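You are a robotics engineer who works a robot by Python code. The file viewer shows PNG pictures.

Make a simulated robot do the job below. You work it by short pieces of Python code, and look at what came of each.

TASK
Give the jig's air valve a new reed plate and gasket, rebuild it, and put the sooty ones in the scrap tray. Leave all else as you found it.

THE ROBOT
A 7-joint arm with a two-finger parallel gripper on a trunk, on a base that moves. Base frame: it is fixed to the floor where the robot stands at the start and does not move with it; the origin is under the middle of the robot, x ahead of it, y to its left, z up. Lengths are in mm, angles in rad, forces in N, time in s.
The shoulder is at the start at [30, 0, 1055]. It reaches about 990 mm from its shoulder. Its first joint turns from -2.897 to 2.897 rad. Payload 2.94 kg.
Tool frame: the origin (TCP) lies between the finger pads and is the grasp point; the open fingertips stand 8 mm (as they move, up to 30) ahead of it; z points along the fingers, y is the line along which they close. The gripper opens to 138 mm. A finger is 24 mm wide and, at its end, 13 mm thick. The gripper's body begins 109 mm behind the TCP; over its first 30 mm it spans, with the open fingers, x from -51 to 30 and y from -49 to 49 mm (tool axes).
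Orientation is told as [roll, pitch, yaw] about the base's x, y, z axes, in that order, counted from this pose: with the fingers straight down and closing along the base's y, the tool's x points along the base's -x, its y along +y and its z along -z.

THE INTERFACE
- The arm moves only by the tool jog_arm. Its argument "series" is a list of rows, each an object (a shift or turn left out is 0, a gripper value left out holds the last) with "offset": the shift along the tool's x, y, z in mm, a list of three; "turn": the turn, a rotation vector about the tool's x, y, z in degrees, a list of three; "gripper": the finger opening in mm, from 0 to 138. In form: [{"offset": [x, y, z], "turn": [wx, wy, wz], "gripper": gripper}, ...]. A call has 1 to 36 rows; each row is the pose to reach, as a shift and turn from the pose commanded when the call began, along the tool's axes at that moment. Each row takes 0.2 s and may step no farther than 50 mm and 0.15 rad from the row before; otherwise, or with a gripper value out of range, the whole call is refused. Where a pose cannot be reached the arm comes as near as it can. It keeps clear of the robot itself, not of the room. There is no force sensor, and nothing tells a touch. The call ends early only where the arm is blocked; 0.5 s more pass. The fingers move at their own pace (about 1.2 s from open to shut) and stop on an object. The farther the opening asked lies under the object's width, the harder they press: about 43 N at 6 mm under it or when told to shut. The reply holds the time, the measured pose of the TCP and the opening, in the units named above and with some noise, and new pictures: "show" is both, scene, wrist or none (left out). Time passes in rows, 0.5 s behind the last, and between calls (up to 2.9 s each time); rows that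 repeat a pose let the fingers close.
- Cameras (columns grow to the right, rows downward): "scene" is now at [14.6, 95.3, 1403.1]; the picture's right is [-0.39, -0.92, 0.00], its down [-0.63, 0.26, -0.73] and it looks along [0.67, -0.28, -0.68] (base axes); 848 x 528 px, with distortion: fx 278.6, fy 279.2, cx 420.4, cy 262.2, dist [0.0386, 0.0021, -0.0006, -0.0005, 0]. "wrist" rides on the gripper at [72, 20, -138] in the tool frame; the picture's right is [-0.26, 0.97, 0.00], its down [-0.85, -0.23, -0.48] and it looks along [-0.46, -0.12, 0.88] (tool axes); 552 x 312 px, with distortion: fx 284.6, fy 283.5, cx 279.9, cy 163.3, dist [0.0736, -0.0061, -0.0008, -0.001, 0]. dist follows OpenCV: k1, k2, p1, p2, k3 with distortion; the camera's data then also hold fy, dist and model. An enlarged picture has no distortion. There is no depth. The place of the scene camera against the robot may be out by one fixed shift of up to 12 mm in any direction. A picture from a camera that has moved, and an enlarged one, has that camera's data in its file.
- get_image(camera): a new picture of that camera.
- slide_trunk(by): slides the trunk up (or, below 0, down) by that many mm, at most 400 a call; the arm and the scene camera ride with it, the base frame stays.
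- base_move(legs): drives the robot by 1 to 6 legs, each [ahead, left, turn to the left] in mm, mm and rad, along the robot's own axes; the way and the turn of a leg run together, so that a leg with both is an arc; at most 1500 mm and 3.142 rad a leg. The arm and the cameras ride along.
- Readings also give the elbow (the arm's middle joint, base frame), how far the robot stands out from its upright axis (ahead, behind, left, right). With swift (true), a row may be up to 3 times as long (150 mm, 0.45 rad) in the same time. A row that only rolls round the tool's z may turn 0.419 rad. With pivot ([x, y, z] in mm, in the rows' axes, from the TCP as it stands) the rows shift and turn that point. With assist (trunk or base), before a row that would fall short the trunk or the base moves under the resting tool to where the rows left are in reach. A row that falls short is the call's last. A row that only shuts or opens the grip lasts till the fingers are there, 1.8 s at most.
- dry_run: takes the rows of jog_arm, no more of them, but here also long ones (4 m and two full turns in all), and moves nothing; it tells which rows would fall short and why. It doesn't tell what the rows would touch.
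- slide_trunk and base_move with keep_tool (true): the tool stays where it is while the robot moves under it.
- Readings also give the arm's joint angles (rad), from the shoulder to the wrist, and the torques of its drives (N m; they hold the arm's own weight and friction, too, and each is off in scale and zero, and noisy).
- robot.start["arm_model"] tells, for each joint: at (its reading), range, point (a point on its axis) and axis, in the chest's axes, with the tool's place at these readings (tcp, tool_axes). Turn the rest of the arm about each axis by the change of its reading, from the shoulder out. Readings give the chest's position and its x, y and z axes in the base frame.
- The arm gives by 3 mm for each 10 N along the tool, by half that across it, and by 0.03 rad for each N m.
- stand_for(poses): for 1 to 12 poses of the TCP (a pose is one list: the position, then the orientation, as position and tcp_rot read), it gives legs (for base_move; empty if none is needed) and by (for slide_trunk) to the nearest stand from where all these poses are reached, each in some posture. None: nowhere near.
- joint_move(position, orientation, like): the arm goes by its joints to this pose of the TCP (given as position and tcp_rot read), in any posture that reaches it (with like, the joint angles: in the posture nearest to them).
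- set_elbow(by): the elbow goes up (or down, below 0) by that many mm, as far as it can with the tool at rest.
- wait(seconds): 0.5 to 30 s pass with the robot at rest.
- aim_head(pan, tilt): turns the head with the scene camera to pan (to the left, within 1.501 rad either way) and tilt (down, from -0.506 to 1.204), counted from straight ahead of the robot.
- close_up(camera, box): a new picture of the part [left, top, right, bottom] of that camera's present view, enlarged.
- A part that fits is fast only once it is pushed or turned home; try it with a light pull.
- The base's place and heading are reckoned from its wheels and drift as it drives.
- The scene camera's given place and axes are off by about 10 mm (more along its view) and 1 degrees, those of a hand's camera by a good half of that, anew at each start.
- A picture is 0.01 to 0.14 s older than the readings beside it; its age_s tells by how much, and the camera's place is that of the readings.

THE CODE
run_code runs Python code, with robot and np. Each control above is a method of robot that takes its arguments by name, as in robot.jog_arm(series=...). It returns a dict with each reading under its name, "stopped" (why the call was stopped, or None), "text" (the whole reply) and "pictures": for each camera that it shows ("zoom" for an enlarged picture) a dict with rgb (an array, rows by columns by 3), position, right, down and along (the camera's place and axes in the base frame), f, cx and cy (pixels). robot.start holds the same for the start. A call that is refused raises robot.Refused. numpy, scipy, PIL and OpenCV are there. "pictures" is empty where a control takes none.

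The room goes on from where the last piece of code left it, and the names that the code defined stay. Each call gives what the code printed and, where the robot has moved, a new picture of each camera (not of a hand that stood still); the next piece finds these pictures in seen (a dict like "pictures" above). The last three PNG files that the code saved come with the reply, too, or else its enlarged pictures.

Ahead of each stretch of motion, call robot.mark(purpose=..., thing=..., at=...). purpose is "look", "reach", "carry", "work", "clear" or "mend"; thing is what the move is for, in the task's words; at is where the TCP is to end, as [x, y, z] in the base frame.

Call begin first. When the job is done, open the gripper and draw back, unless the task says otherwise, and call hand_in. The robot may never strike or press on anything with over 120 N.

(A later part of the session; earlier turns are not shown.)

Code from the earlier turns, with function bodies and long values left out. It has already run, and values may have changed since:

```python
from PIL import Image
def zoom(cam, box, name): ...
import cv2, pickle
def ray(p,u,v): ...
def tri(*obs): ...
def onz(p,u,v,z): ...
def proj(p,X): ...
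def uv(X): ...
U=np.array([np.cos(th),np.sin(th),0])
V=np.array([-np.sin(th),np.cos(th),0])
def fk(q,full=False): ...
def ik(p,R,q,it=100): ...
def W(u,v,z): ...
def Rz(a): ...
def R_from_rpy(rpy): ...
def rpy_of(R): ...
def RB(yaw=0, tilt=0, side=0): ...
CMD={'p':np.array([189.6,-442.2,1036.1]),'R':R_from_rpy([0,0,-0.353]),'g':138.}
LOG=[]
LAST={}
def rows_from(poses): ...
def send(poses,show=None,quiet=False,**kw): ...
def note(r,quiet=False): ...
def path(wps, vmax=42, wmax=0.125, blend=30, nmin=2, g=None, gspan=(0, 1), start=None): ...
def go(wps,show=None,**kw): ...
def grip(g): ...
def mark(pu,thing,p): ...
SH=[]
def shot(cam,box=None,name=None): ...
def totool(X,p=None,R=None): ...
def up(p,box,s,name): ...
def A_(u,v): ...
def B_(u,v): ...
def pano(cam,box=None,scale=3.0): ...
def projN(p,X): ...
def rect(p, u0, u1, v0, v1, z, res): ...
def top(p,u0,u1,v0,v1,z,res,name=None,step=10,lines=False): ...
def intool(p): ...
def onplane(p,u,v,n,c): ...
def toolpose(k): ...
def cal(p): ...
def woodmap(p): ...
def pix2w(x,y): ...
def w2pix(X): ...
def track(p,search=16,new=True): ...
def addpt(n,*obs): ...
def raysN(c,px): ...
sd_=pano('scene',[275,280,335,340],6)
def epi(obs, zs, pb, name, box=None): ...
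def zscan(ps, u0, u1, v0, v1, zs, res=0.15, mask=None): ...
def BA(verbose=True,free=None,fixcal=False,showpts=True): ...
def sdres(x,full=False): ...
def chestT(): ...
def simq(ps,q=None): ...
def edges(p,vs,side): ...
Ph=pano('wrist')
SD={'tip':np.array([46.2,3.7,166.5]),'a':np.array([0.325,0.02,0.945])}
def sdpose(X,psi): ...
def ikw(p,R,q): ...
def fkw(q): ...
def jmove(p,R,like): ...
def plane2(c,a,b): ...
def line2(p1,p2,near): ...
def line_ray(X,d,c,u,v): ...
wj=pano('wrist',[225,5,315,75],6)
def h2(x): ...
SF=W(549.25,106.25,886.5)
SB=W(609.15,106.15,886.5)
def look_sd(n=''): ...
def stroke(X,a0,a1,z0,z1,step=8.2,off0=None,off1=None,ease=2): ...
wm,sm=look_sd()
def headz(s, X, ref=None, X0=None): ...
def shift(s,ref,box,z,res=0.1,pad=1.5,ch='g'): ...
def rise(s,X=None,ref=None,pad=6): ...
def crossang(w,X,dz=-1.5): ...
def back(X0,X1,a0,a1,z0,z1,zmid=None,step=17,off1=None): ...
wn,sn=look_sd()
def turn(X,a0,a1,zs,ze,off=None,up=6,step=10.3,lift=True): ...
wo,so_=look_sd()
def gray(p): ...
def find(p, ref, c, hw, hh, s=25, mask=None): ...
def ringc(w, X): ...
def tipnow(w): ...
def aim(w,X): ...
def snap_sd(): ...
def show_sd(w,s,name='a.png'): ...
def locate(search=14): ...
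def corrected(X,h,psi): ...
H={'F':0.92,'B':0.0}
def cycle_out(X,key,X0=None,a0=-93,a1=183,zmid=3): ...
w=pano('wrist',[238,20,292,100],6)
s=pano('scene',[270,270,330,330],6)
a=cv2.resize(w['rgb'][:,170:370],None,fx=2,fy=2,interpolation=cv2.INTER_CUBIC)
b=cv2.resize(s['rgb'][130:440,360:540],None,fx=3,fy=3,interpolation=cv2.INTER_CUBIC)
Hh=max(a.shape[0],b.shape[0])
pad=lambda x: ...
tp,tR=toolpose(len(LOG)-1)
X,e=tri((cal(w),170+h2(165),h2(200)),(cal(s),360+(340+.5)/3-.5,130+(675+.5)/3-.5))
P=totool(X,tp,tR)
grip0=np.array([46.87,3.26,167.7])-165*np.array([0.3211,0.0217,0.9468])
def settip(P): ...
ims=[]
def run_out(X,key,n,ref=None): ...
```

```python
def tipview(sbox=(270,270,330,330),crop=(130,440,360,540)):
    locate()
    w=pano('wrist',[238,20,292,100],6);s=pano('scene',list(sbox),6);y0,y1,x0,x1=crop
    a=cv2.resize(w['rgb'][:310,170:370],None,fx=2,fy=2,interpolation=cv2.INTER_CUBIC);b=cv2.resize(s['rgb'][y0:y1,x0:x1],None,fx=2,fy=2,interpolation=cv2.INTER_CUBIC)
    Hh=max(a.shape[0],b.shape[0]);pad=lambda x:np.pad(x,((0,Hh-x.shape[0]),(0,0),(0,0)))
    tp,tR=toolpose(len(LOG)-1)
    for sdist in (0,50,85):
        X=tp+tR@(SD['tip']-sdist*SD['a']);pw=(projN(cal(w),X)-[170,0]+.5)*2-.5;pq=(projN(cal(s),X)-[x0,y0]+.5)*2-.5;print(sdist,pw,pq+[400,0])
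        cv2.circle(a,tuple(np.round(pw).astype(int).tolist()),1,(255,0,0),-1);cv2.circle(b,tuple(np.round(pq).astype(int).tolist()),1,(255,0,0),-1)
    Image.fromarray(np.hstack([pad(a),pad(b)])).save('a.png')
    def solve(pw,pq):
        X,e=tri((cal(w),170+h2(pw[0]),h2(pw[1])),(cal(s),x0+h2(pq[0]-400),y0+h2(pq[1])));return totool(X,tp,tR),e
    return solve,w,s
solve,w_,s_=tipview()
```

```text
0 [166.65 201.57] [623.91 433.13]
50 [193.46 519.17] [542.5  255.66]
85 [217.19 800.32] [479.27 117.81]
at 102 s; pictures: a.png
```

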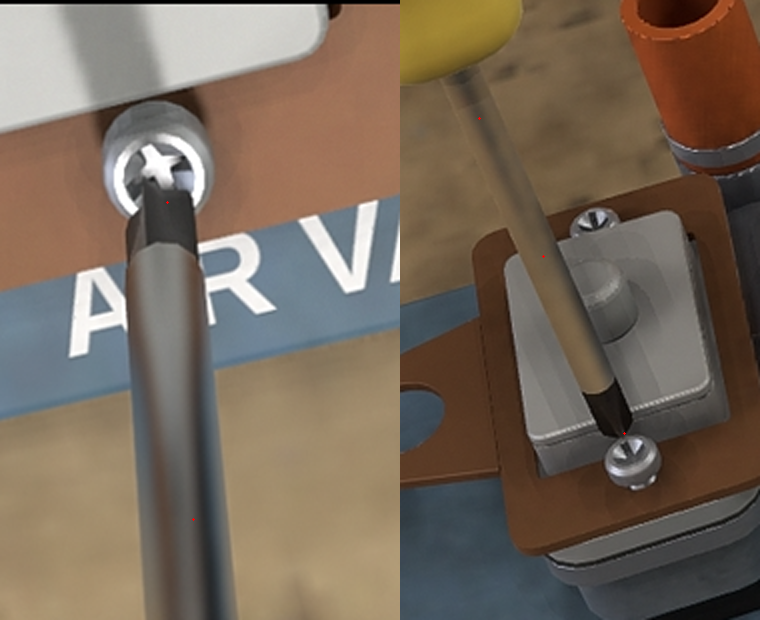

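```python
P,e=solve((155,187),(622,437));print(P,e)
SD['tip']=P;a=P-np.array([-3.5,-0.2,11.5]);SD['a']=a/np.linalg.norm(a);print(SD)
z0=(CMD['p']+CMD['R']@SD['tip'])[2]-SF[2];print(z0)
ps=stroke(SF,183,-102,0,0,step=17,ease=3);n=len(ps);out=[]
for i,(p,R,g) in enumerate(ps):
    f=(i+1)/n;sm_=lambda x:(lambda y:y*y*(3-2*y))(min(1,max(0,x)))
    out.append((p+(SB-SF)*sm_((f-0.15)/0.65)+[0,0,z0+(28-z0)*sm_(f/0.3)+(6-28)*sm_((f-0.72)/0.28)],R,g))
print(np.array([uv(p+R@SD['tip']) for p,R,g in out])[::2])
print(robot.dry_run(series=rows_from(out[1::2]+[out[-1]]+[(*sdpose(SB,a),None) for a in np.arange(-102,190,15)]))['text'])
mark('work','rear screw',sdpose(SB,-102)[0])
r=send(out,swift=True)
locate();w,s=snap_sd();e,P,cc,sc=aim(w,SB);print(uv(e),P,cc,sc)
Image.fromarray(cv2.resize(w['rgb'],None,fx=1.5,fy=1.5,interpolation=cv2.INTER_CUBIC)).save('a.png')
```

```text
[ 51.35   1.02 169.05] [0.03, 0.03]
{'tip': array([ 51.35,   1.02, 169.05]), 'a': array([0.33, 0.01, 0.94])}
6.0208864679729
[[549.25 106.25 894.15]
 [549.25 106.25 903.51]
 [553.07 106.24 912.87]
 [562.77 106.23 914.5 ]
 [575.75 106.21 914.5 ]
 [589.38 106.18 914.5 ]
 [601.05 106.16 914.5 ]
 [608.14 106.15 913.8 ]
 [609.15 106.15 904.68]
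 [609.15 106.15 894.35]]
would fall short: row 7, 8, 9, 10, 11, 12, 13, 14, 15, 16, 17, 18, 19 (row 7: joint 6, 7 at its end (1 is at the shoulder); short by 5.0 mm and 1.92 rad; another posture of the arm reaches the last pose; with assist the robot looks for a place from which the rows are in reach)
t 106.5 cmd [ 610.9   113.02 1069.04] err [-0.11  0.46  1.26] rot err [-0.04  0.04 -0.09] gap 33.1 
  q [-0.74  0.54 -0.37  1.22 -0.08  1.62  2.18] tq [  0.24 -15.81  -1.92  -6.78  -0.54   0.5    0.07] elbow [ 307.16   64.96 1345.8 ] trunk [-275.0, 179.0]
[ 1.98  1.6  -7.36] [ 50.31   0.67 169.42] 0.6273776888847351 96.3775634765625
at 106 s; pictures: scene, wrist, a.png
```

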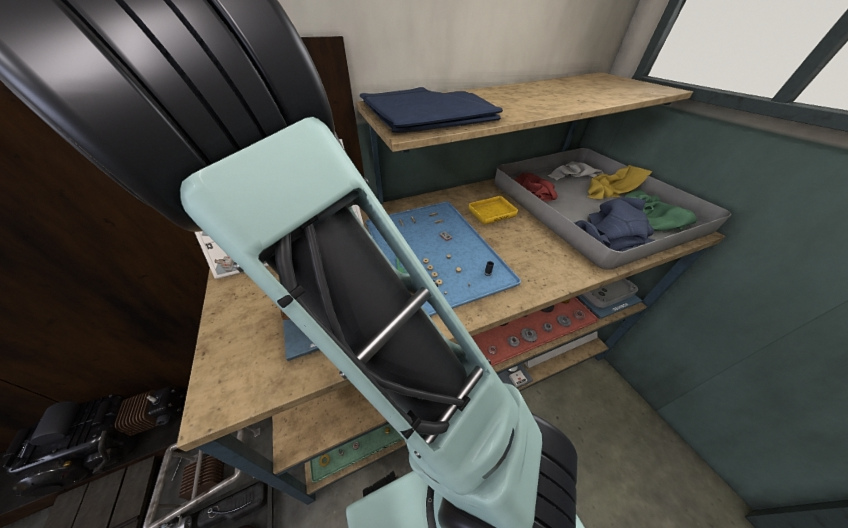

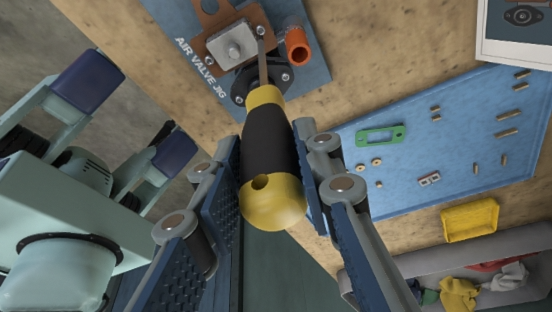

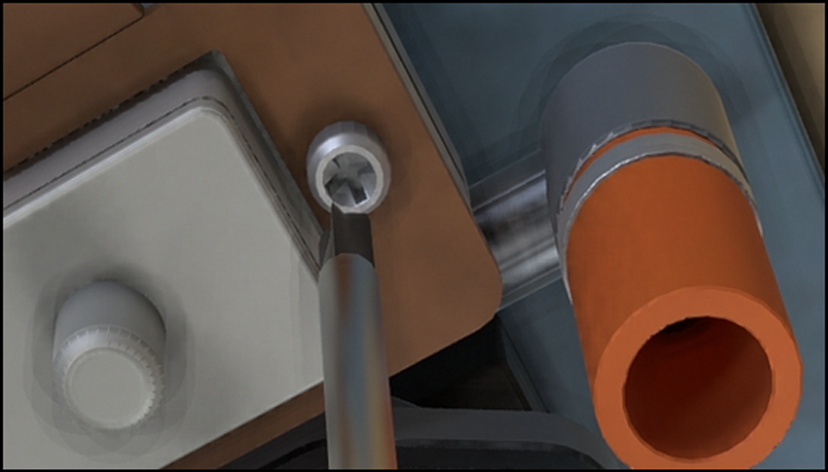

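```python
def h15(x): return (x+.5)/1.5-.5
TIPREF=(w,np.array([h15(332)+6,h15(202)+4]),np.array([h15(347),h15(255)]))
def tipnow(w):
    ref,tip,base=TIPREF;m=np.zeros((45,37),np.float32);cv2.fillPoly(m,[np.array([[7,0],[31,0],[33,22],[35,44],[1,44],[1,26]])],1)
    d,cc=find(w,ref,base,18,22,s=12,mask=m)
    c=intool(ref);o,e=ray(c,*(tip+d));P=o+e*((SD['tip']-o)@SD['a'])/(e@SD['a']);return P,cc
print(tipnow(w),tipnow(wn),tipnow(wj))
e,P,cc,sc=aim(w,SB);SD['tip']=P
off=CMD['p']+CMD['R']@SD['tip']+e-SB;off[2]=0;print(uv(e),uv(off))
ps=turn(SB,-102,183,-4.4,-3.8,off=off,up=5.5,step=10.4);print(len(ps))
r=send(ps,swift=True)
locate();w,s=snap_sd();Image.fromarray(np.hstack([w['rgb'],cv2.resize(s['rgb'][60:375,250:565],(w['rgb'].shape[0],)*2)])).save('a.png')
def rise_w(w,X,k0=0):
    # head height from the parallax of its ring in the wrist picture
    C,sc=ringc(w,X);o=cal(w)['position'];d=(C-o);d=d/-d[2];hh=(X-C)[:2]@(-d[:2])/(d[:2]@d[:2]);return hh-k0,uv(C-X)[:2]
print(rise_w(w,SB),[rise_w(x,SF)[0] for x in (wm,wo,w_)])
```

```text
(array([ 52.45,   1.18, 168.67]), 0.9999998807907104) (array([ 51.25,  -1.19, 169.1 ]), 0.04320269078016281) (array([ 50.25,   2.46, 169.42]), -0.013636210933327675)
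[ 1.01 -0.51 -7.35] [1.4  0.59 0.  ]
36
t 114.1 cmd [ 615.08  106.34 1068.24] err [-0.09 -1.11  0.96] rot err [ 0.08  0.21 -0.22] gap 33.1 
  q [-0.22  0.63  0.17  1.05  0.01  1.79 -2.82] tq [ -0.14 -17.25   0.95  -6.52   0.13   0.72   0.07] elbow [ 374.64  -12.72 1325.7 ] trunk [-275.0, 179.0]
(np.float64(1.333058624321144), array([-0.55,  0.05])) [np.float64(1.1221052093745698), np.float64(2.2002952151959403), np.float64(3.5658825635001556)]
at 114 s; pictures: scene, wrist, a.png
```

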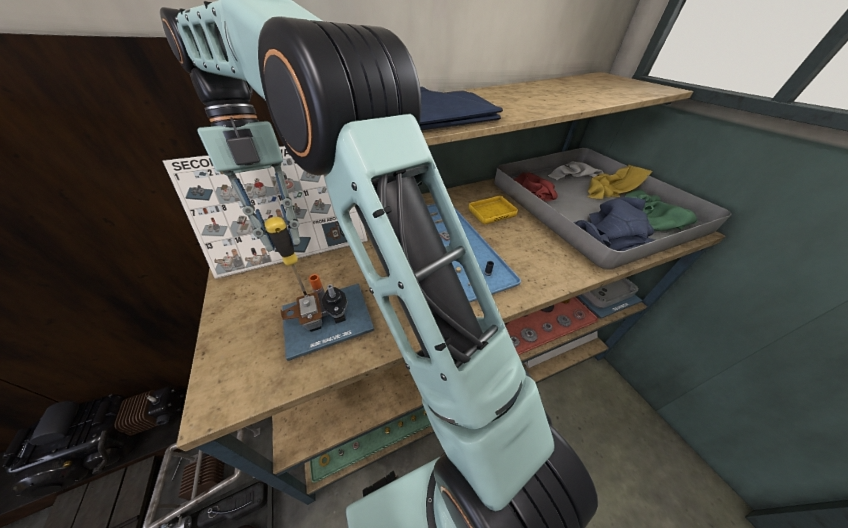

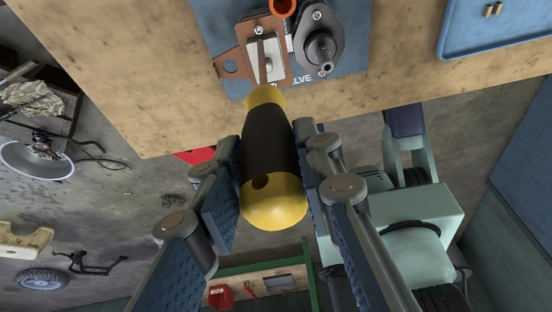

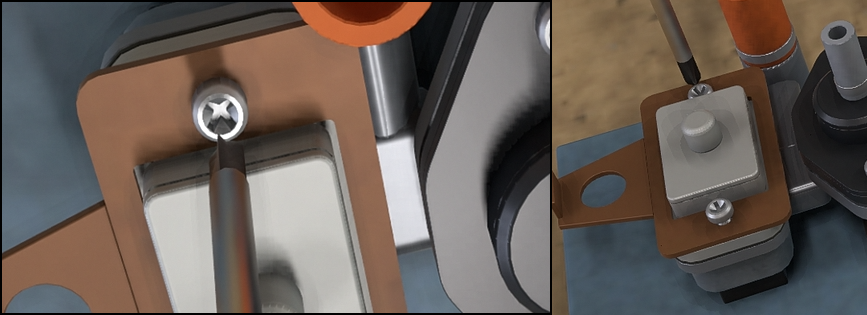

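```python
Image.fromarray(np.hstack([cv2.resize(crossang(x,SB,dz),(360,360)) for x,dz in ((TIPREF[0],-1.5),(w,-1.0))]+[cv2.resize(crossang(w_,SF,1),(360,360))])).save('a.png')
def riseB(s,ref=None):
    ref=ref or sd_;X=SB
    a=shift(s,ref,(X@U-2.5,X@U+6,X@V-5.5,X@V+5.5),X[2],pad=4,ch='s');c=shift(s,ref,(520,540,90,130),886.5,ch='g');d=shift(s,ref,(600,620,45,58),886.5,ch='g')
    o=cal(s)['position'];k=(o[2]-X[2])/((X-o)@U)
    return 'head',a,'body',c,'rise %.2f'%((a[0]-c[0])*k)
print(*riseB(s_));print(*riseB(s))
Image.fromarray(np.hstack([rect(cal(x),595,625,95,118,886.5,0.07) for x in (s_,s)])).save('b.png')
```

```text
head [-2.48 -0.76  0.43] body [ 0.09 -0.08  0.95] rise -2.69
head [-2.23 -0.71  0.46] body [ 0.08 -0.09  0.97] rise -2.43
at 114 s; pictures: a.png, b.png
```

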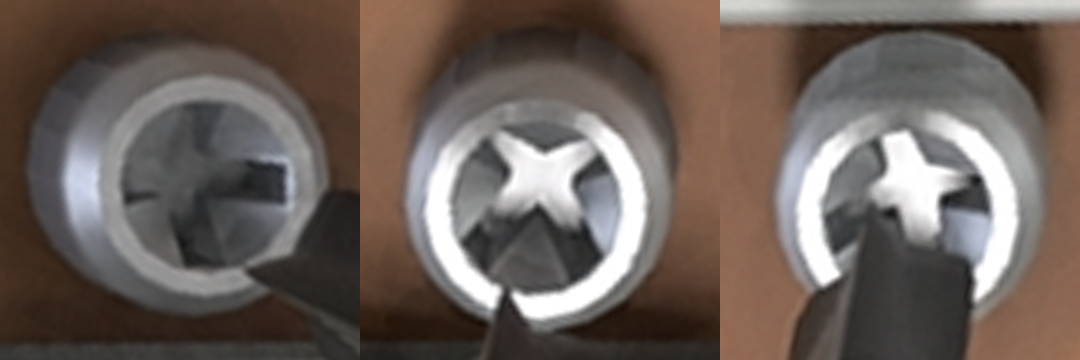

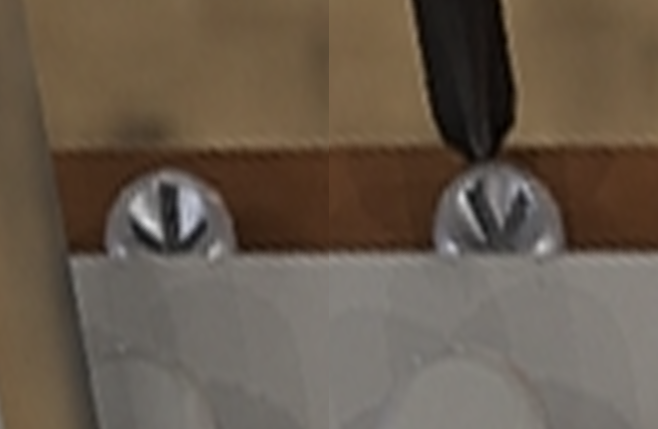

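```python
solve,w_,s_=tipview((265,255,325,315),(130,440,360,540))
Pn=pano('wrist',[200,70,350,250],3)
A=Pn['rgb'].copy();k=Ph['f']/Pn['f'];M=np.array([[k,0,Ph['cx']-k*Pn['cx']],[0,k,Ph['cy']-k*Pn['cy']]]);B=cv2.warpAffine(Ph['rgb'],M,A.shape[1::-1],flags=cv2.INTER_CUBIC|cv2.WARP_INVERSE_MAP)
Image.fromarray(np.hstack([B,A])).save('b.png');print(LAST['finger_gap'])
```

```text
0 [153.01 172.18] [646.33 386.2 ]
50 [178.33 478.21] [568.42 206.68]
85 [200.82 750.05] [508.36  68.27]
33.1
at 114 s; pictures: a.png, b.png
```

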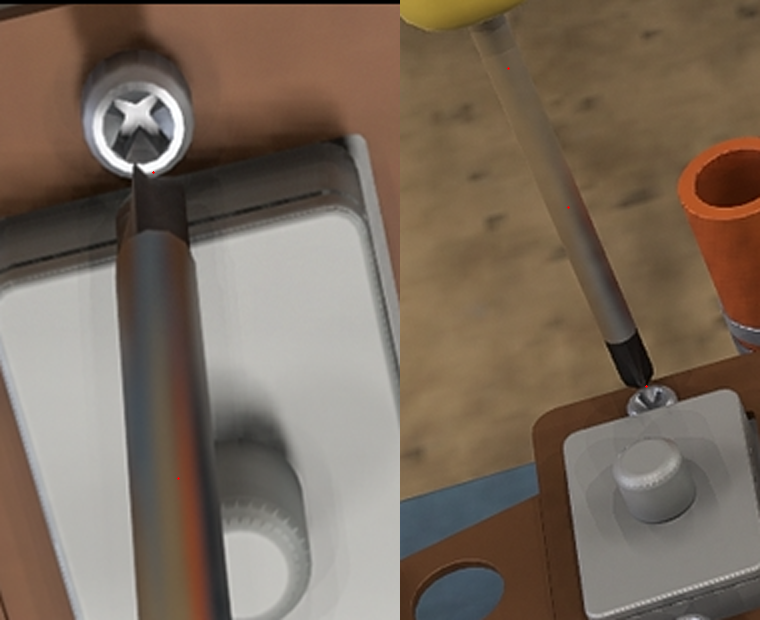

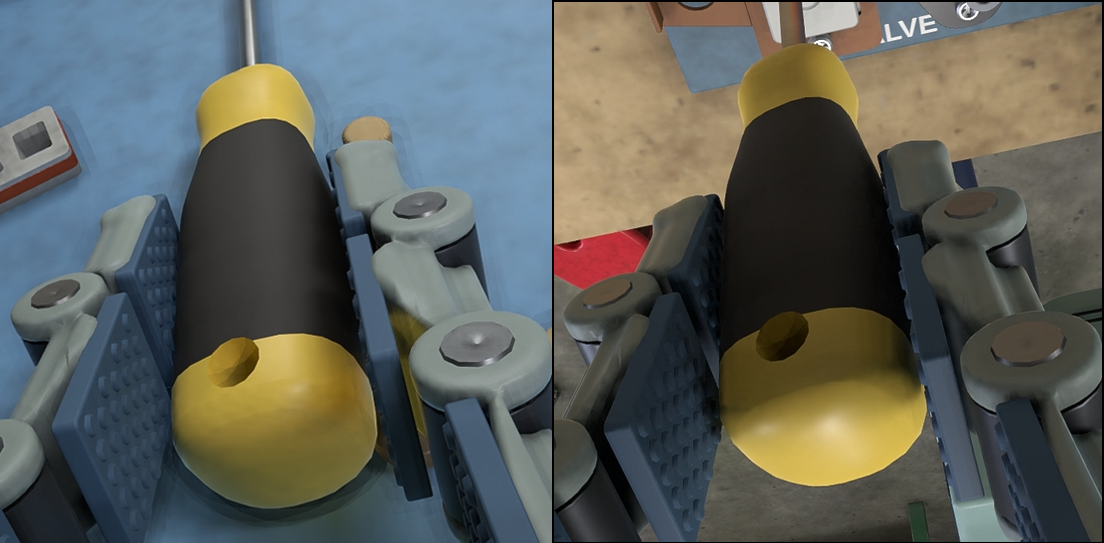

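```python
P,e=solve((146,170),(642,390));print(P,e)
SD['tip']=P;a=P-np.array([-2.8,-0.3,12]);SD['a']=a/np.linalg.norm(a);print(SD)
H['B']=0.45
z0=(CMD['p']+CMD['R']@SD['tip'])[2]-SB[2]
q=simq(back(SB,SB,183,-148,z0,5.5,zmid=3));print(q[-1])
r=send(back(SB,SB,183,-148,z0,5.5,zmid=3),swift=True)
locate();w,s=snap_sd();C,sc=ringc(w,SB+[0,0,H['B']]);tp,tR=toolpose(len(LOG)-1);e=C-(tp+tR@SD['tip']);print(uv(e),sc)
im=cv2.resize(w['rgb'][20:260,130:330],None,fx=2,fy=2,interpolation=cv2.INTER_CUBIC)
for X in (C,tp+tR@SD['tip']): cv2.circle(im,tuple(np.round((projN(cal(w),X)-[130,20]+.5)*2-.5).astype(int).tolist()),1,(255,0,0),-1)
Image.fromarray(im).save('a.png')
```

```text
[ 52.69   0.43 169.3 ] [0.21, 0.21]
{'tip': array([ 52.69,   0.43, 169.3 ]), 'a': array([0.33, 0.  , 0.94])}
[-0.61  0.66 -0.41  1.02  0.15  1.82  2.83  0.    0.  ]
t 119.0 cmd [ 614.96  109.37 1069.19] err [ 0.34 -0.93  1.41] rot err [ 0.09  0.19 -0.05] gap 33.1 
  q [-0.62  0.67 -0.45  1.01  0.17  1.83  2.82] tq [  0.01 -17.33  -2.08  -6.43  -0.3    0.72  -0.01] elbow [ 352.75   61.81 1315.9 ] trunk [-275.0, 179.0]
[ 0.61 -0.   -6.23] 53.45537567138672
at 119 s; pictures: scene, wrist, a.png
```

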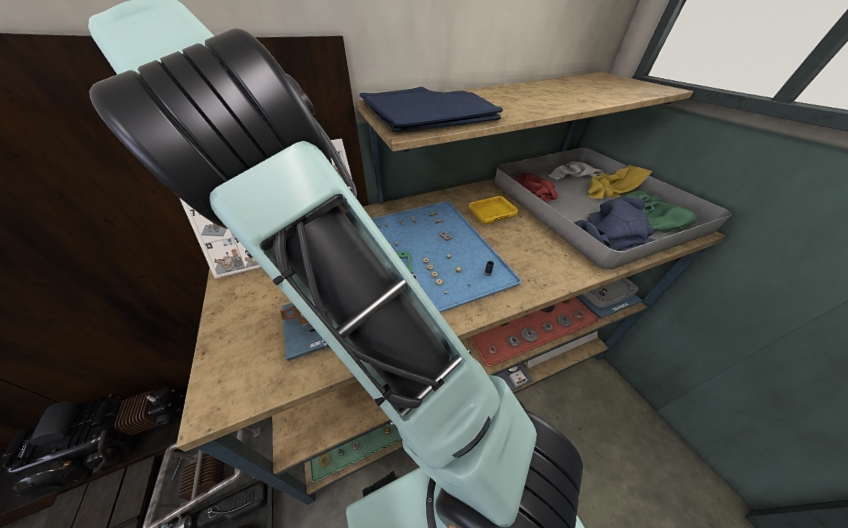

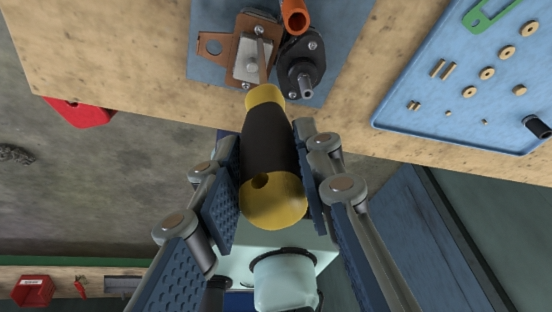

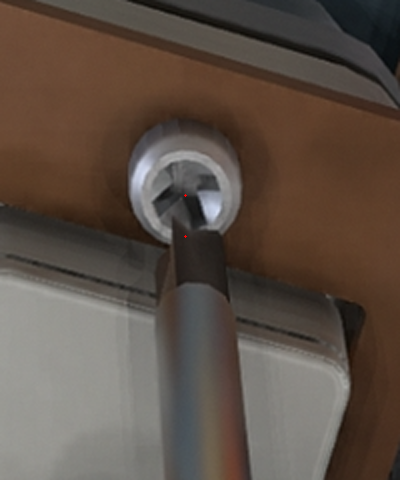

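```python
SD['tip']=SD['tip']+np.array([0.4,0,0])
h=H['B'];off=W(0.2,-0.2,0)
ps=[(*sdpose(SB+off+[0,0,h+z],-148),None) for z in (1,-3,-5.8)]+stroke(SB,-148,30,h-5.8,h-5.5,off0=off,off1=off*0)
r=send(ps)
w,s=snap_sd();im1=np.hstack([w['rgb'][20:260,130:330],cv2.resize(s['rgb'][120:280,340:500],(240,240),interpolation=cv2.INTER_CUBIC)])
Image.fromarray(cv2.resize(im1,None,fx=1.6,fy=1.6,interpolation=cv2.INTER_CUBIC)).save('a.png')
```

```text
t 124.7 cmd [ 603.56  103.33 1058.77] err [ 0.22 -0.63  2.43] rot err [-0.03 -0.23  0.04] gap 33.1 
  q [-0.44  0.08 -0.11  1.86  0.09  0.87 -0.25] tq [ 0.14 -9.4  -0.19 -5.72 -0.28  0.09 -0.03] elbow [ 199.73  -47.34 1411.4 ] trunk [-275.0, 179.0]
at 125 s; pictures: scene, wrist, a.png
```

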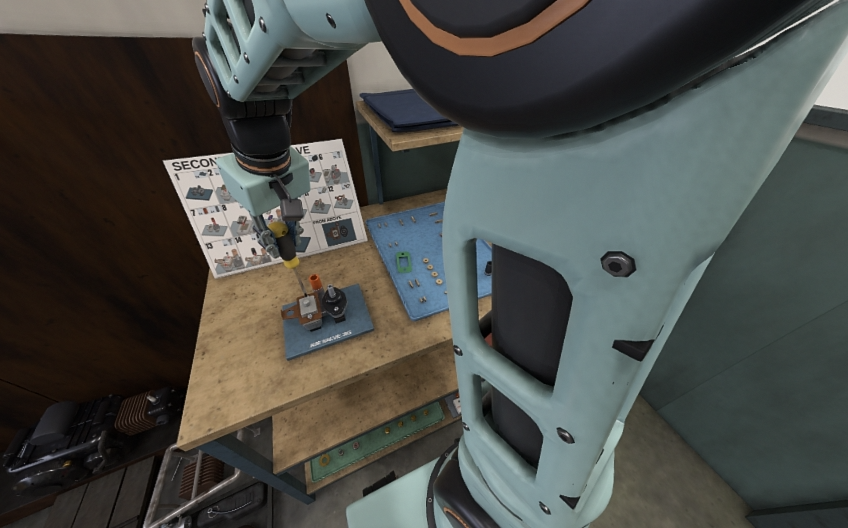

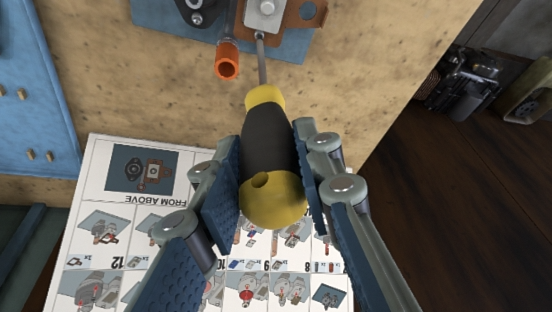

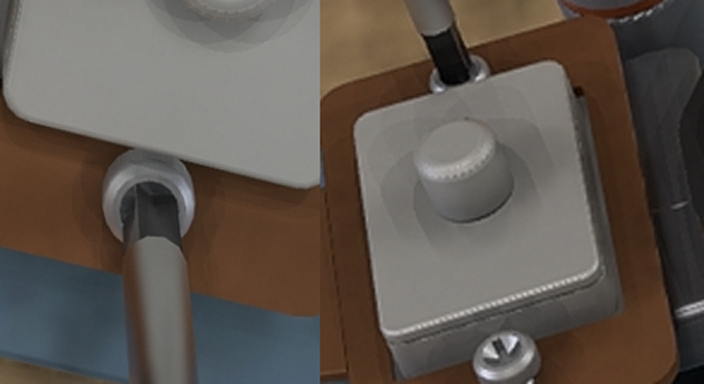

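```python
LOG[-1]['load']=5;locate();tp,tR=toolpose(len(LOG)-1)
P=totool(SB+[0,0,0.8-1.6],tp,tR);print('engaged tip',P,'model',SD['tip'],'pose dev',uv(tp-CMD['p']),'cmd tip',uv(CMD['p']+CMD['R']@P-SB))
SD['tip']=P
cur=CMD['p']+CMD['R']@SD['tip']-SB;off=cur*[1,1,0]
ps=stroke(SB,30,183,cur[2],1.1-4.6,off0=off,off1=off*0)+[(*sdpose(SB+[0,0,z],183),None) for z in (0,4,6)]
r=send(ps)
locate();w,s=snap_sd()
SREF=SH[[i for i,p in enumerate(SH) if p['cam']=='scene' and p['log']==len(LOG)-5][0]] if False else None
def riseB(s):
    # far rim of the rear screw's head in the scene picture, against the cover's rear edge
    im=rect(cal(s),603,622,103,111,886.5,0.05);sat=cv2.GaussianBlur(cv2.cvtColor(im,cv2.COLOR_RGB2HSV)[...,1].astype(np.float32),(0,0),2)
    return im
Image.fromarray(np.hstack([cv2.resize(crossang(w,SB,-0.5),(357,357)),rect(cal(s),598,623,95,118,886.5,0.07)[:357]])).save('a.png');print(rise_w(w,SB))
```

```text
engaged tip [ 52.02   0.15 167.68] model [ 53.09   0.43 169.3 ] pose dev [-1.13 -0.22  2.34] cmd tip [ 0.55 -0.   -3.17]
t 129.8 cmd [ 615.9   105.87 1067.94] err [-0.77 -0.17  0.06] rot err [ 0.2  -0.13 -0.21] gap 33.1 
  q [-0.21  0.63  0.18  1.05  0.01  1.79 -2.82] tq [ -0.32 -17.85   1.13  -6.56   0.12   0.71   0.08] elbow [ 373.57  -16.2  1326.  ] trunk [-275.0, 179.0]
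(np.float64(1.8364476848339795), array([-0.75,  0.15]))
at 130 s; pictures: scene, wrist, a.png
```

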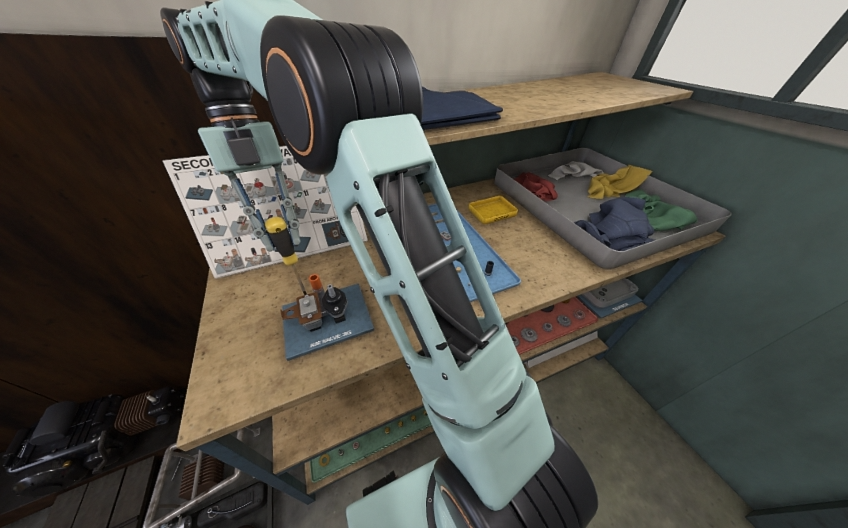

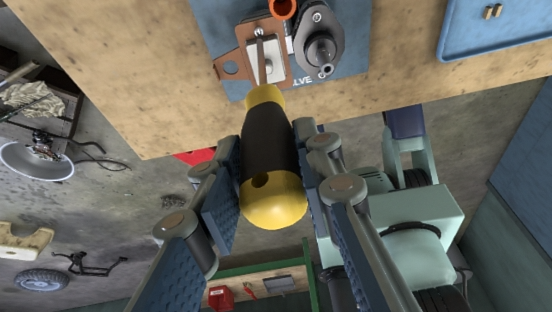

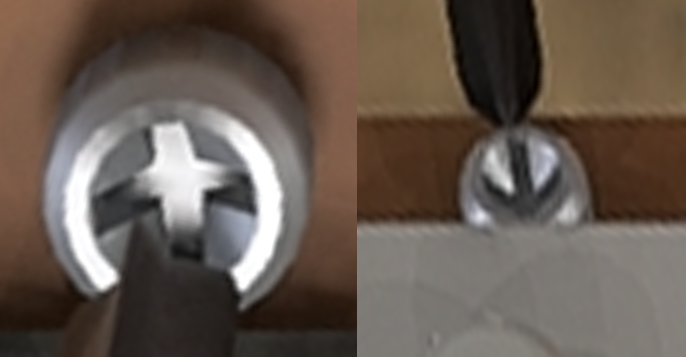

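```python
H['B']=1.1
def sm_(x): y=min(1,max(0,x));return y*y*(3-2*y)
def wind(X0,X1,a0,a1,z1,zmid,lift=0):
    # lift out of the cross (if seated), swing back, end z1 over X1
    cur=CMD['p']+CMD['R']@SD['tip']-X0;z0=cur[2];pre=[]
    if lift:
        pre=[(*sdpose(X0+cur*[1,1,0]+[0,0,z0+lift*f],a0),None) for f in (0.4,0.85)];z0+=lift
    ps=stroke(X0,a0,a1,0,0,step=17,ease=3);n=len(ps)
    return pre+[(p+(X1-X0)*sm_(((i+1)/n-0.15)/0.65)+[0,0,z0+(zmid-z0)*sm_((i+1)/n/0.3)+(z1-zmid)*sm_(((i+1)/n-0.72)/0.28)],R,g) for i,(p,R,g) in enumerate(ps)]
def aim2(X,h):
    locate();w,s=snap_sd();C,sc=ringc(w,X+[0,0,h]);tp,tR=toolpose(len(LOG)-1);P,cc=tipnow(w)
    e=C-(tp+tR@SD['tip']);print('aim',uv(e),'ring off',uv(C-X)[:2],'ring',round(sc),'tip seen',P,round(cc,2),'model',SD['tip'])
    im=cv2.resize(w['rgb'][40:220,160:300],None,fx=2,fy=2,interpolation=cv2.INTER_CUBIC)
    for Y in (C,tp+tR@SD['tip']): cv2.circle(im,tuple(np.round((projN(cal(w),Y)-[160,40]+.5)*2-.5).astype(int).tolist()),1,(255,0,0),-1)
    ims.append(im);ims.append(cv2.resize(crossang(w,X,h-1.5),(360,360)))
    off=CMD['p']+CMD['R']@SD['tip']+e-X;off[2]=0;return off,e
def drive(X,a0,a1,zs,ze,off):
    ps=[(*sdpose(X+off+[0,0,z],a0),None) for z in (zs+3.5,zs)]+stroke(X,a0,a1,zs,ze,step=8.55,off0=off,off1=off*0.3,ease=1.6)
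    r=send(ps[:36])
    if len(ps)>36 and not r['stopped']: r=send(ps[36:])
    return r
ims=[]
for i in range(2):
    h=H['B'];r=send(wind(SB,SB,183,-93,h+5,h+8,lift=9.5 if i else 0),swift=True,quiet=True)
    off,e=aim2(SB,h)
    if np.linalg.norm(e[:2])>2.5: break
    r=drive(SB,-93,183,h-4.9,h-4.4,off);H['B']+=0.52
    w,s=snap_sd();ims.append(cv2.resize(s['rgb'][130:250,360:480],(360,360),interpolation=cv2.INTER_CUBIC))
Image.fromarray(np.vstack([np.hstack(ims[i:i+3]) for i in range(0,len(ims)-2,3)])).save('a.png')
```

```text
aim [ 0.55 -0.24 -5.49] ring off [ 0.05 -0.35] ring 78 tip seen [ 54.11   0.49 166.94] 0.99 model [ 52.02   0.15 167.68]
t 141.8 cmd [ 616.07  105.8  1058.64] err [-0.97 -0.86  4.96] rot err [-0.09 -0.34  0.04] gap 33.1 
  q [-0.19  0.63  0.21  1.07 -0.01  1.77 -2.81] tq [ -0.26 -15.     1.31  -4.69   0.15   0.61   0.03] elbow [ 378.46  -18.77 1327.9 ] trunk [-275.0, 179.0]
aim [ 0.16  0.07 -5.22] ring off [ 0.  -0.4] ring 65 tip seen [ 54.21   0.12 166.91] 0.97 model [ 52.02   0.15 167.68]
t 154.2 cmd [ 615.95  105.9  1059.16] err [-0.26 -0.84  3.34] rot err [ 0.03 -0.32 -0.23] gap 33.1 
  q [-0.18  0.63  0.24  1.07 -0.02  1.77 -2.8 ] tq [ -0.37 -14.02   1.3   -4.02   0.13   0.35  -0.01] elbow [ 379.47  -20.64 1328.  ] trunk [-275.0, 179.0]
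at 154 s; pictures: scene, wrist, a.png
```

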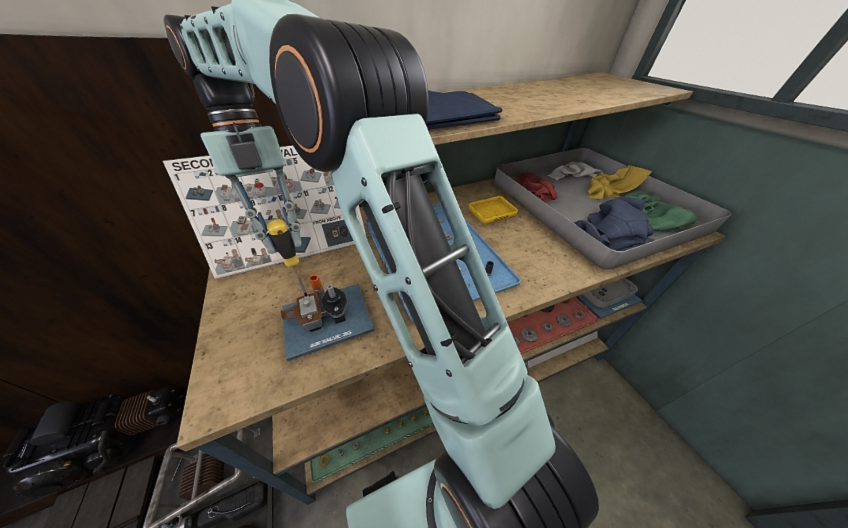

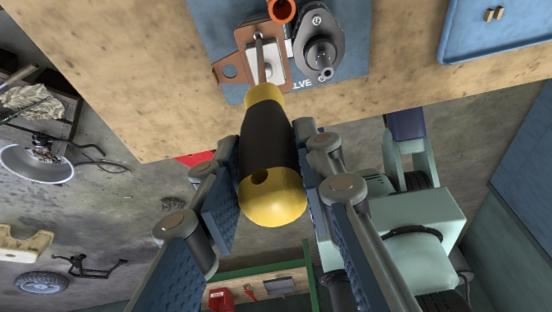

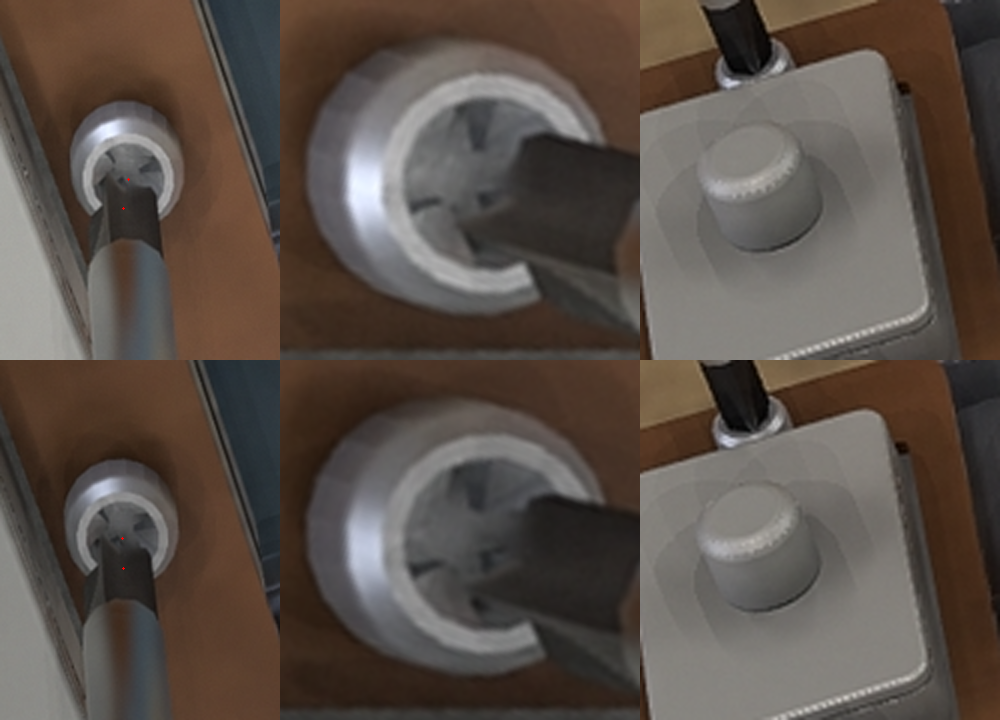

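```python
ims=[];SD['tip']=SD['tip']+np.array([0.8,0,0])
h=H['B'];r=send(wind(SB,SB,183,-93,h+5,h+8,lift=9.5),swift=True,quiet=True)
off,e=aim2(SB,h)
if np.linalg.norm(e[:2])<2.5:
    r=drive(SB,-93,183,h-4.6,h-4.2,off);H['B']=2.45
    cur=CMD['p']+CMD['R']@SD['tip']
    mark('clear','screwdriver',CMD['p']+[0,0,30])
    r=go([sdpose(cur+[0,0,32],183)],vmax=12)
locate();w,s=snap_sd()
Image.fromarray(np.hstack(ims+[cv2.resize(crossang(w,SB,1),(360,360)),cv2.resize(rect(cal(s),598,623,95,118,886.5,0.07)[:329],(360,360))])).save('a.png')
solve,w_,s_=tipview((255,240,325,315),(100,410,360,540));Image.open('a.png').save('b.png')
Image.fromarray(np.hstack(ims+[cv2.resize(crossang(w,SB,1),(360,360)),cv2.resize(rect(cal(s),598,623,95,118,886.5,0.07)[:329],(360,360))])).save('a.png')
```

```text
aim [ 1.92 -0.64 -5.84] ring off [ 0.15 -0.35] ring 79 tip seen [ 54.25  -0.15 167.18] 0.95 model [ 52.82   0.15 167.68]
t 166.3 cmd [ 615.73  105.64 1060.14] err [-1.56 -0.19  3.76] rot err [-0.14 -0.15 -0.21] gap 33.1 
  q [-0.16  0.63  0.27  1.07 -0.04  1.77 -2.78] tq [ -0.1  -14.22   1.21  -3.82  -0.15   0.     0.  ] elbow [ 375.53  -22.09 1322.9 ] trunk [-275.0, 179.0]
t 167.6 cmd [ 615.73  105.64 1092.14] err [-1.99  0.4   0.86] rot err [-0.14 -0.15 -0.21] gap 33.1 
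  q [-0.17  0.63  0.27  0.98 -0.04  1.86 -2.78] tq [ -0.21 -18.02   1.48  -5.85   0.17   0.54   0.04] elbow [ 377.8   -19.01 1326.5 ] trunk [-275.0, 179.0]
0 [138.4  171.83] [667.95 441.07]
50 [164.62 481.12] [585.51 253.27]
85 [187.91 755.82] [521.73 107.98]
at 168 s; pictures: scene, wrist, b.png, a.png
```

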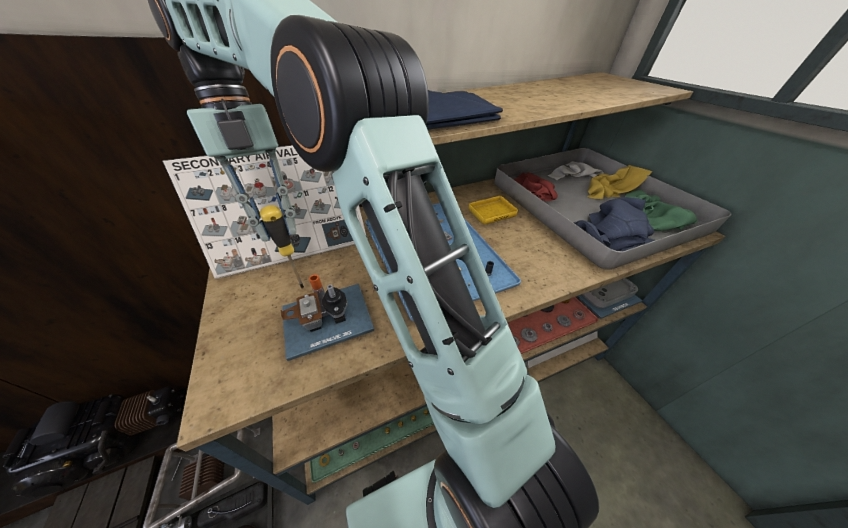

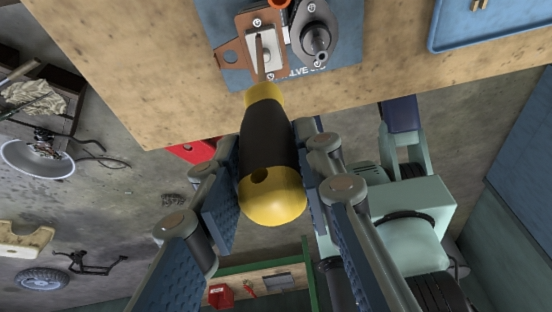

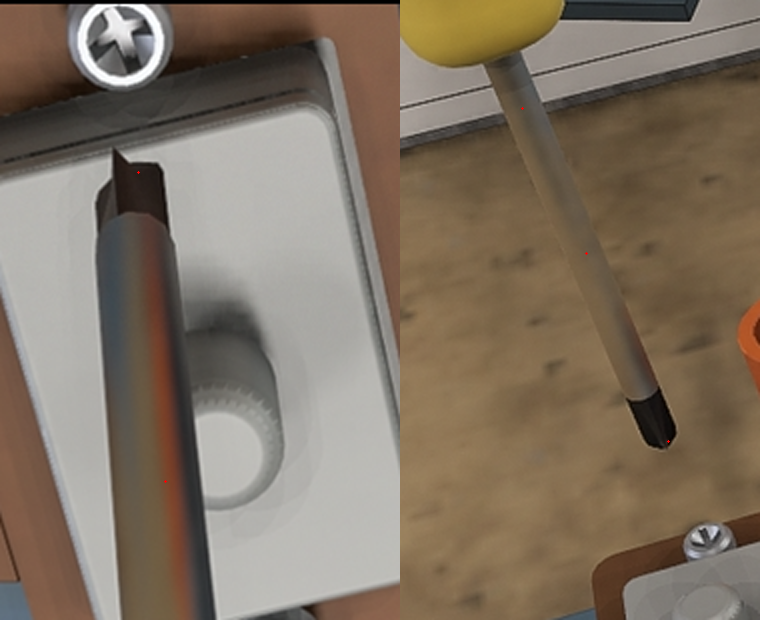

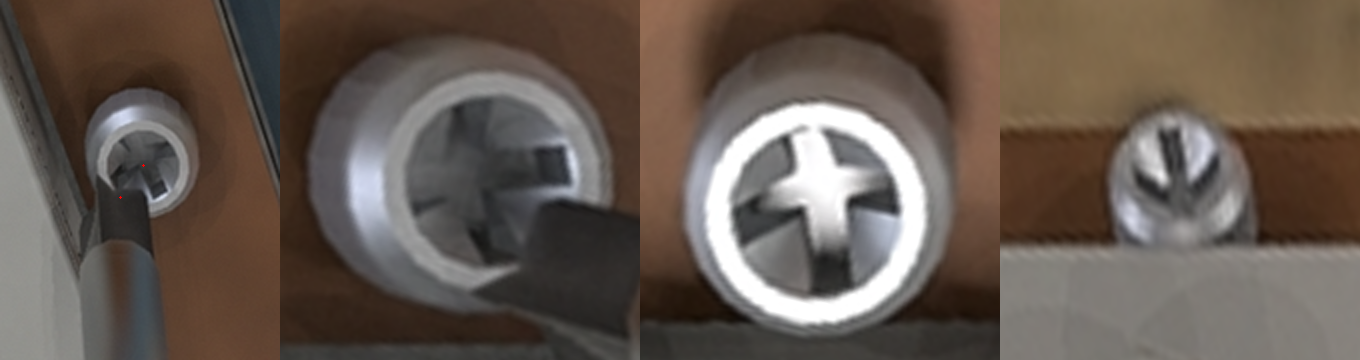

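```python
sA=pano('scene',[285,290,335,335],6)
sRef=[p for p in SH if p['cam']=='scene' and p['f']>1500 and p['log']==14][0]
print([ (p['id'],p['log']) for p in SH if p['cam']=='scene' and p['f']>1500][:30])
row=[]
for p in (sd_,sA): row.append(rect(cal(p),541,559,99,113,886.5,0.04))
for p in (sRef,sA): row.append(rect(cal(p),601,619,99,113,886.5,0.04))
im=np.hstack(row).copy()
for y in range(0,451,25): im[y,::6]=(255,255,0)
Image.fromarray(im).save('a.png')
print(shift(sA,sd_,(520,540,90,130),886.5),shift(sA,sRef,(520,540,90,130),886.5))
wA=pano('wrist',[225,0,315,100],6)
for X in (SF,SB): print(rise_w(wA,X),rise_w(wA,X+[0,0,2.5]))
```

```text
[(6, 1), (18, 0), (20, 2), (22, 3), (23, 4), (27, 4), (45, 9), (48, 10), (52, 11), (54, 12), (56, 13), (58, 14), (61, 15), (63, 16), (66, 17), (68, 18), (71, 19), (73, 20), (76, 20), (79, 21), (81, 22), (84, 23), (86, 24), (89, 24), (92, 25), (95, 26), (98, 26), (102, 27), (104, 28), (108, 29)]
[ 0.08 -0.23  0.97] [-0.03 -0.11  0.97]
(np.float64(4.063479231911851), array([-2.4, -0.3])) (np.float64(1.5468371650454662), array([-0.95, -0.45]))
(np.float64(3.9762331238559288), array([-1.5 ,  0.25])) (np.float64(1.4616667904866978), array([-0.55,  0.1 ]))
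at 168 s; pictures: a.png
```

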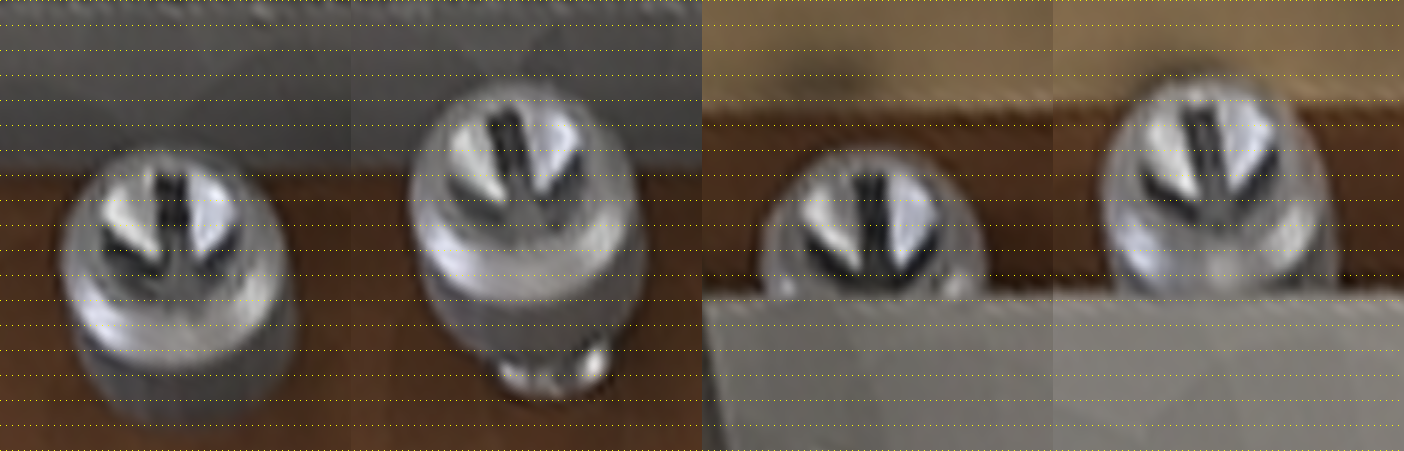

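```python
for i in (58,61,63,66,68,71,73,79,81,84,86):
    p=SH[i];c=shift(p,sd_,(520,540,90,130),886.5)
    a=shift(p,sd_,(544,549.5,101.5,111),886.5,res=0.05,pad=4)
    print(p['log'],(a[:2]-c[:2]),round(a[2],2),'rise %.2f'%((a[0]-c[0])*1.19))
c=shift(sA,sd_,(520,540,90,130),886.5);a=shift(sA,sd_,(544,549.5,101.5,111),886.5,res=0.05,pad=4);print('now',a[:2]-c[:2],a[2])
c=shift(sA,sRef,(520,540,90,130),886.5);a=shift(sA,sRef,(608,612.5,103.5,109),886.5,res=0.05,pad=4);print('rear',a[:2]-c[:2],a[2],(a[0]-c[0])*1.04)
c=shift(sA,sd_,(520,540,90,130),886.5);a=shift(sA,sd_,(548,552.5,103.5,109),886.5,res=0.05,pad=4);print('front same patch',a[:2]-c[:2],a[2],(a[0]-c[0])*1.19)
```

```text
14 [0.31 0.33] 0.96 rise 0.37
15 [0.28 0.32] 0.95 rise 0.33
16 [0.78 0.38] 0.96 rise 0.93
17 [0.79 0.35] 0.95 rise 0.94
18 [1.27 0.39] 0.96 rise 1.51
19 [1.28 0.5 ] 0.95 rise 1.52
20 [1.75 0.53] 0.96 rise 2.09
21 [1.75 0.51] 0.95 rise 2.08
22 [2.23 0.59] 0.95 rise 2.65
23 [2.22 0.69] 0.93 rise 2.64
24 [2.31 0.26] 0.92 rise 2.75
now [2.39 0.41] 0.9270620346069336
rear [2.94 0.76] 0.8740927577018738 3.054772184848786
front same patch [2.48 0.64] 0.8370944857597351 2.951303484939039
at 168 s; pictures: none, as the robot has not moved
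```

```python
P,e=solve((126,156),(664,447));print(P,e)
SD['tip']=np.array([54.0,-0.4,168.0])
ims=[];h=2.9
mark('work','rear screw',sdpose(SB,-3)[0])
r=send(wind(SB,SB,183,-3,h+5,h+14),swift=True,quiet=True)
off,e=aim2(SB,h)
Image.fromarray(np.hstack(ims)).save('a.png')
```

```text
[ 54.08  -0.79 169.21] [0.2, 0.2]
aim [ 0.77  2.25 -5.76] ring off [0.2  1.35] ring 33 tip seen [ 52.98   2.52 168.34] 0.73 model [ 54.   -0.4 168. ]
at 171 s; pictures: scene, wrist, a.png
```

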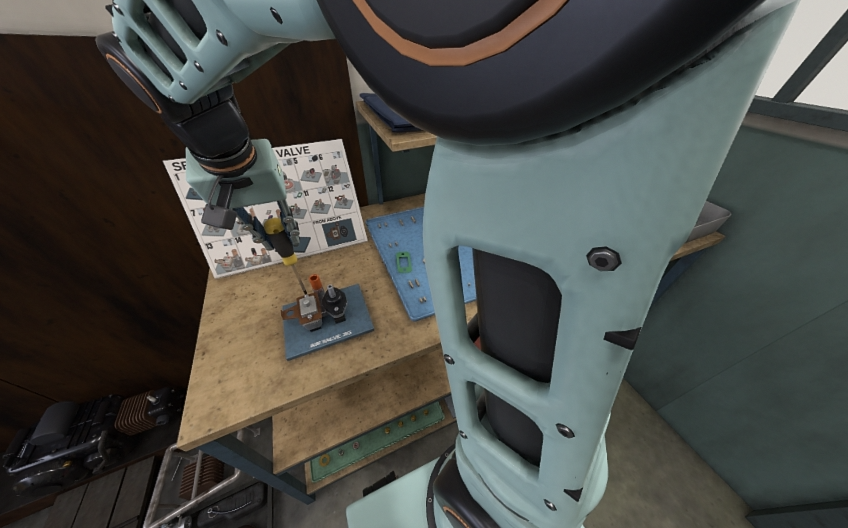

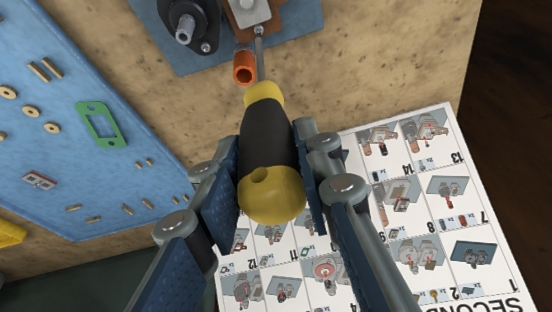

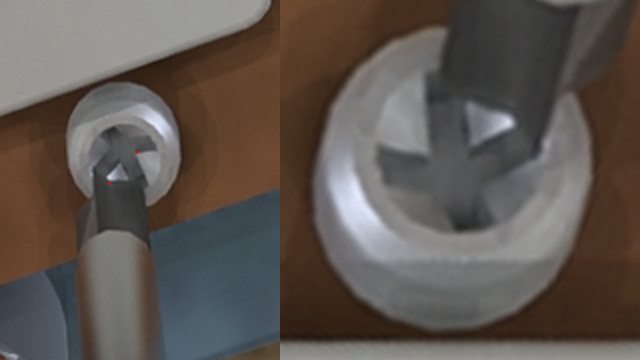

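```python
r=drive(SB,-3,125,h-4.5,h-4.4,W(0.9,1.0,0))
cur=CMD['p']+CMD['R']@SD['tip']
mark('clear','screwdriver',CMD['p']+[0,0,70])
r=go([sdpose(cur+[0,0,70],125)],vmax=25)
sB=pano('scene',[285,290,335,335],6)
c=shift(sB,sA,(520,540,90,130),886.5);print('rear moved',shift(sB,sA,(608,617,101,112),886.5,res=0.05,pad=2)-c,'front',shift(sB,sA,(546,556,101,112),886.5,res=0.05,pad=2)-c)
im=np.hstack([rect(cal(p),601,619,99,113,886.5,0.04) for p in (sA,sB)]).copy()
for y in range(0,451,25): im[y,::6]=(255,255,0)
Image.fromarray(im).save('a.png')
```

```text
t 174.8 cmd [ 611.3   101.7  1061.39] err [ 0.37 -0.79  4.21] rot err [ 0.2  -0.13 -0.17] gap 33.1 
  q [-0.08  0.42  0.15  1.39  0.26  1.47 -2.  ] tq [ -0.6  -12.81   1.05  -5.45   0.15   0.27   0.03] elbow [ 321.48  -52.74 1371.6 ] trunk [-275.0, 179.0]
t 176.1 cmd [ 611.3   101.7  1131.39] err [-0.73  0.19  1.41] rot err [ 0.09  0.06 -0.15] gap 33.1 
  q [-0.08  0.41  0.16  1.21  0.25  1.65 -1.95] tq [ -0.33 -14.73   1.16  -6.75   0.54   0.32   0.08] elbow [ 320.15  -51.42 1368.7 ] trunk [-275.0, 179.0]
rear moved [-0.21  0.44 -0.39] front [ 0.02 -0.01  0.01]
at 176 s; pictures: scene, wrist, a.png
```

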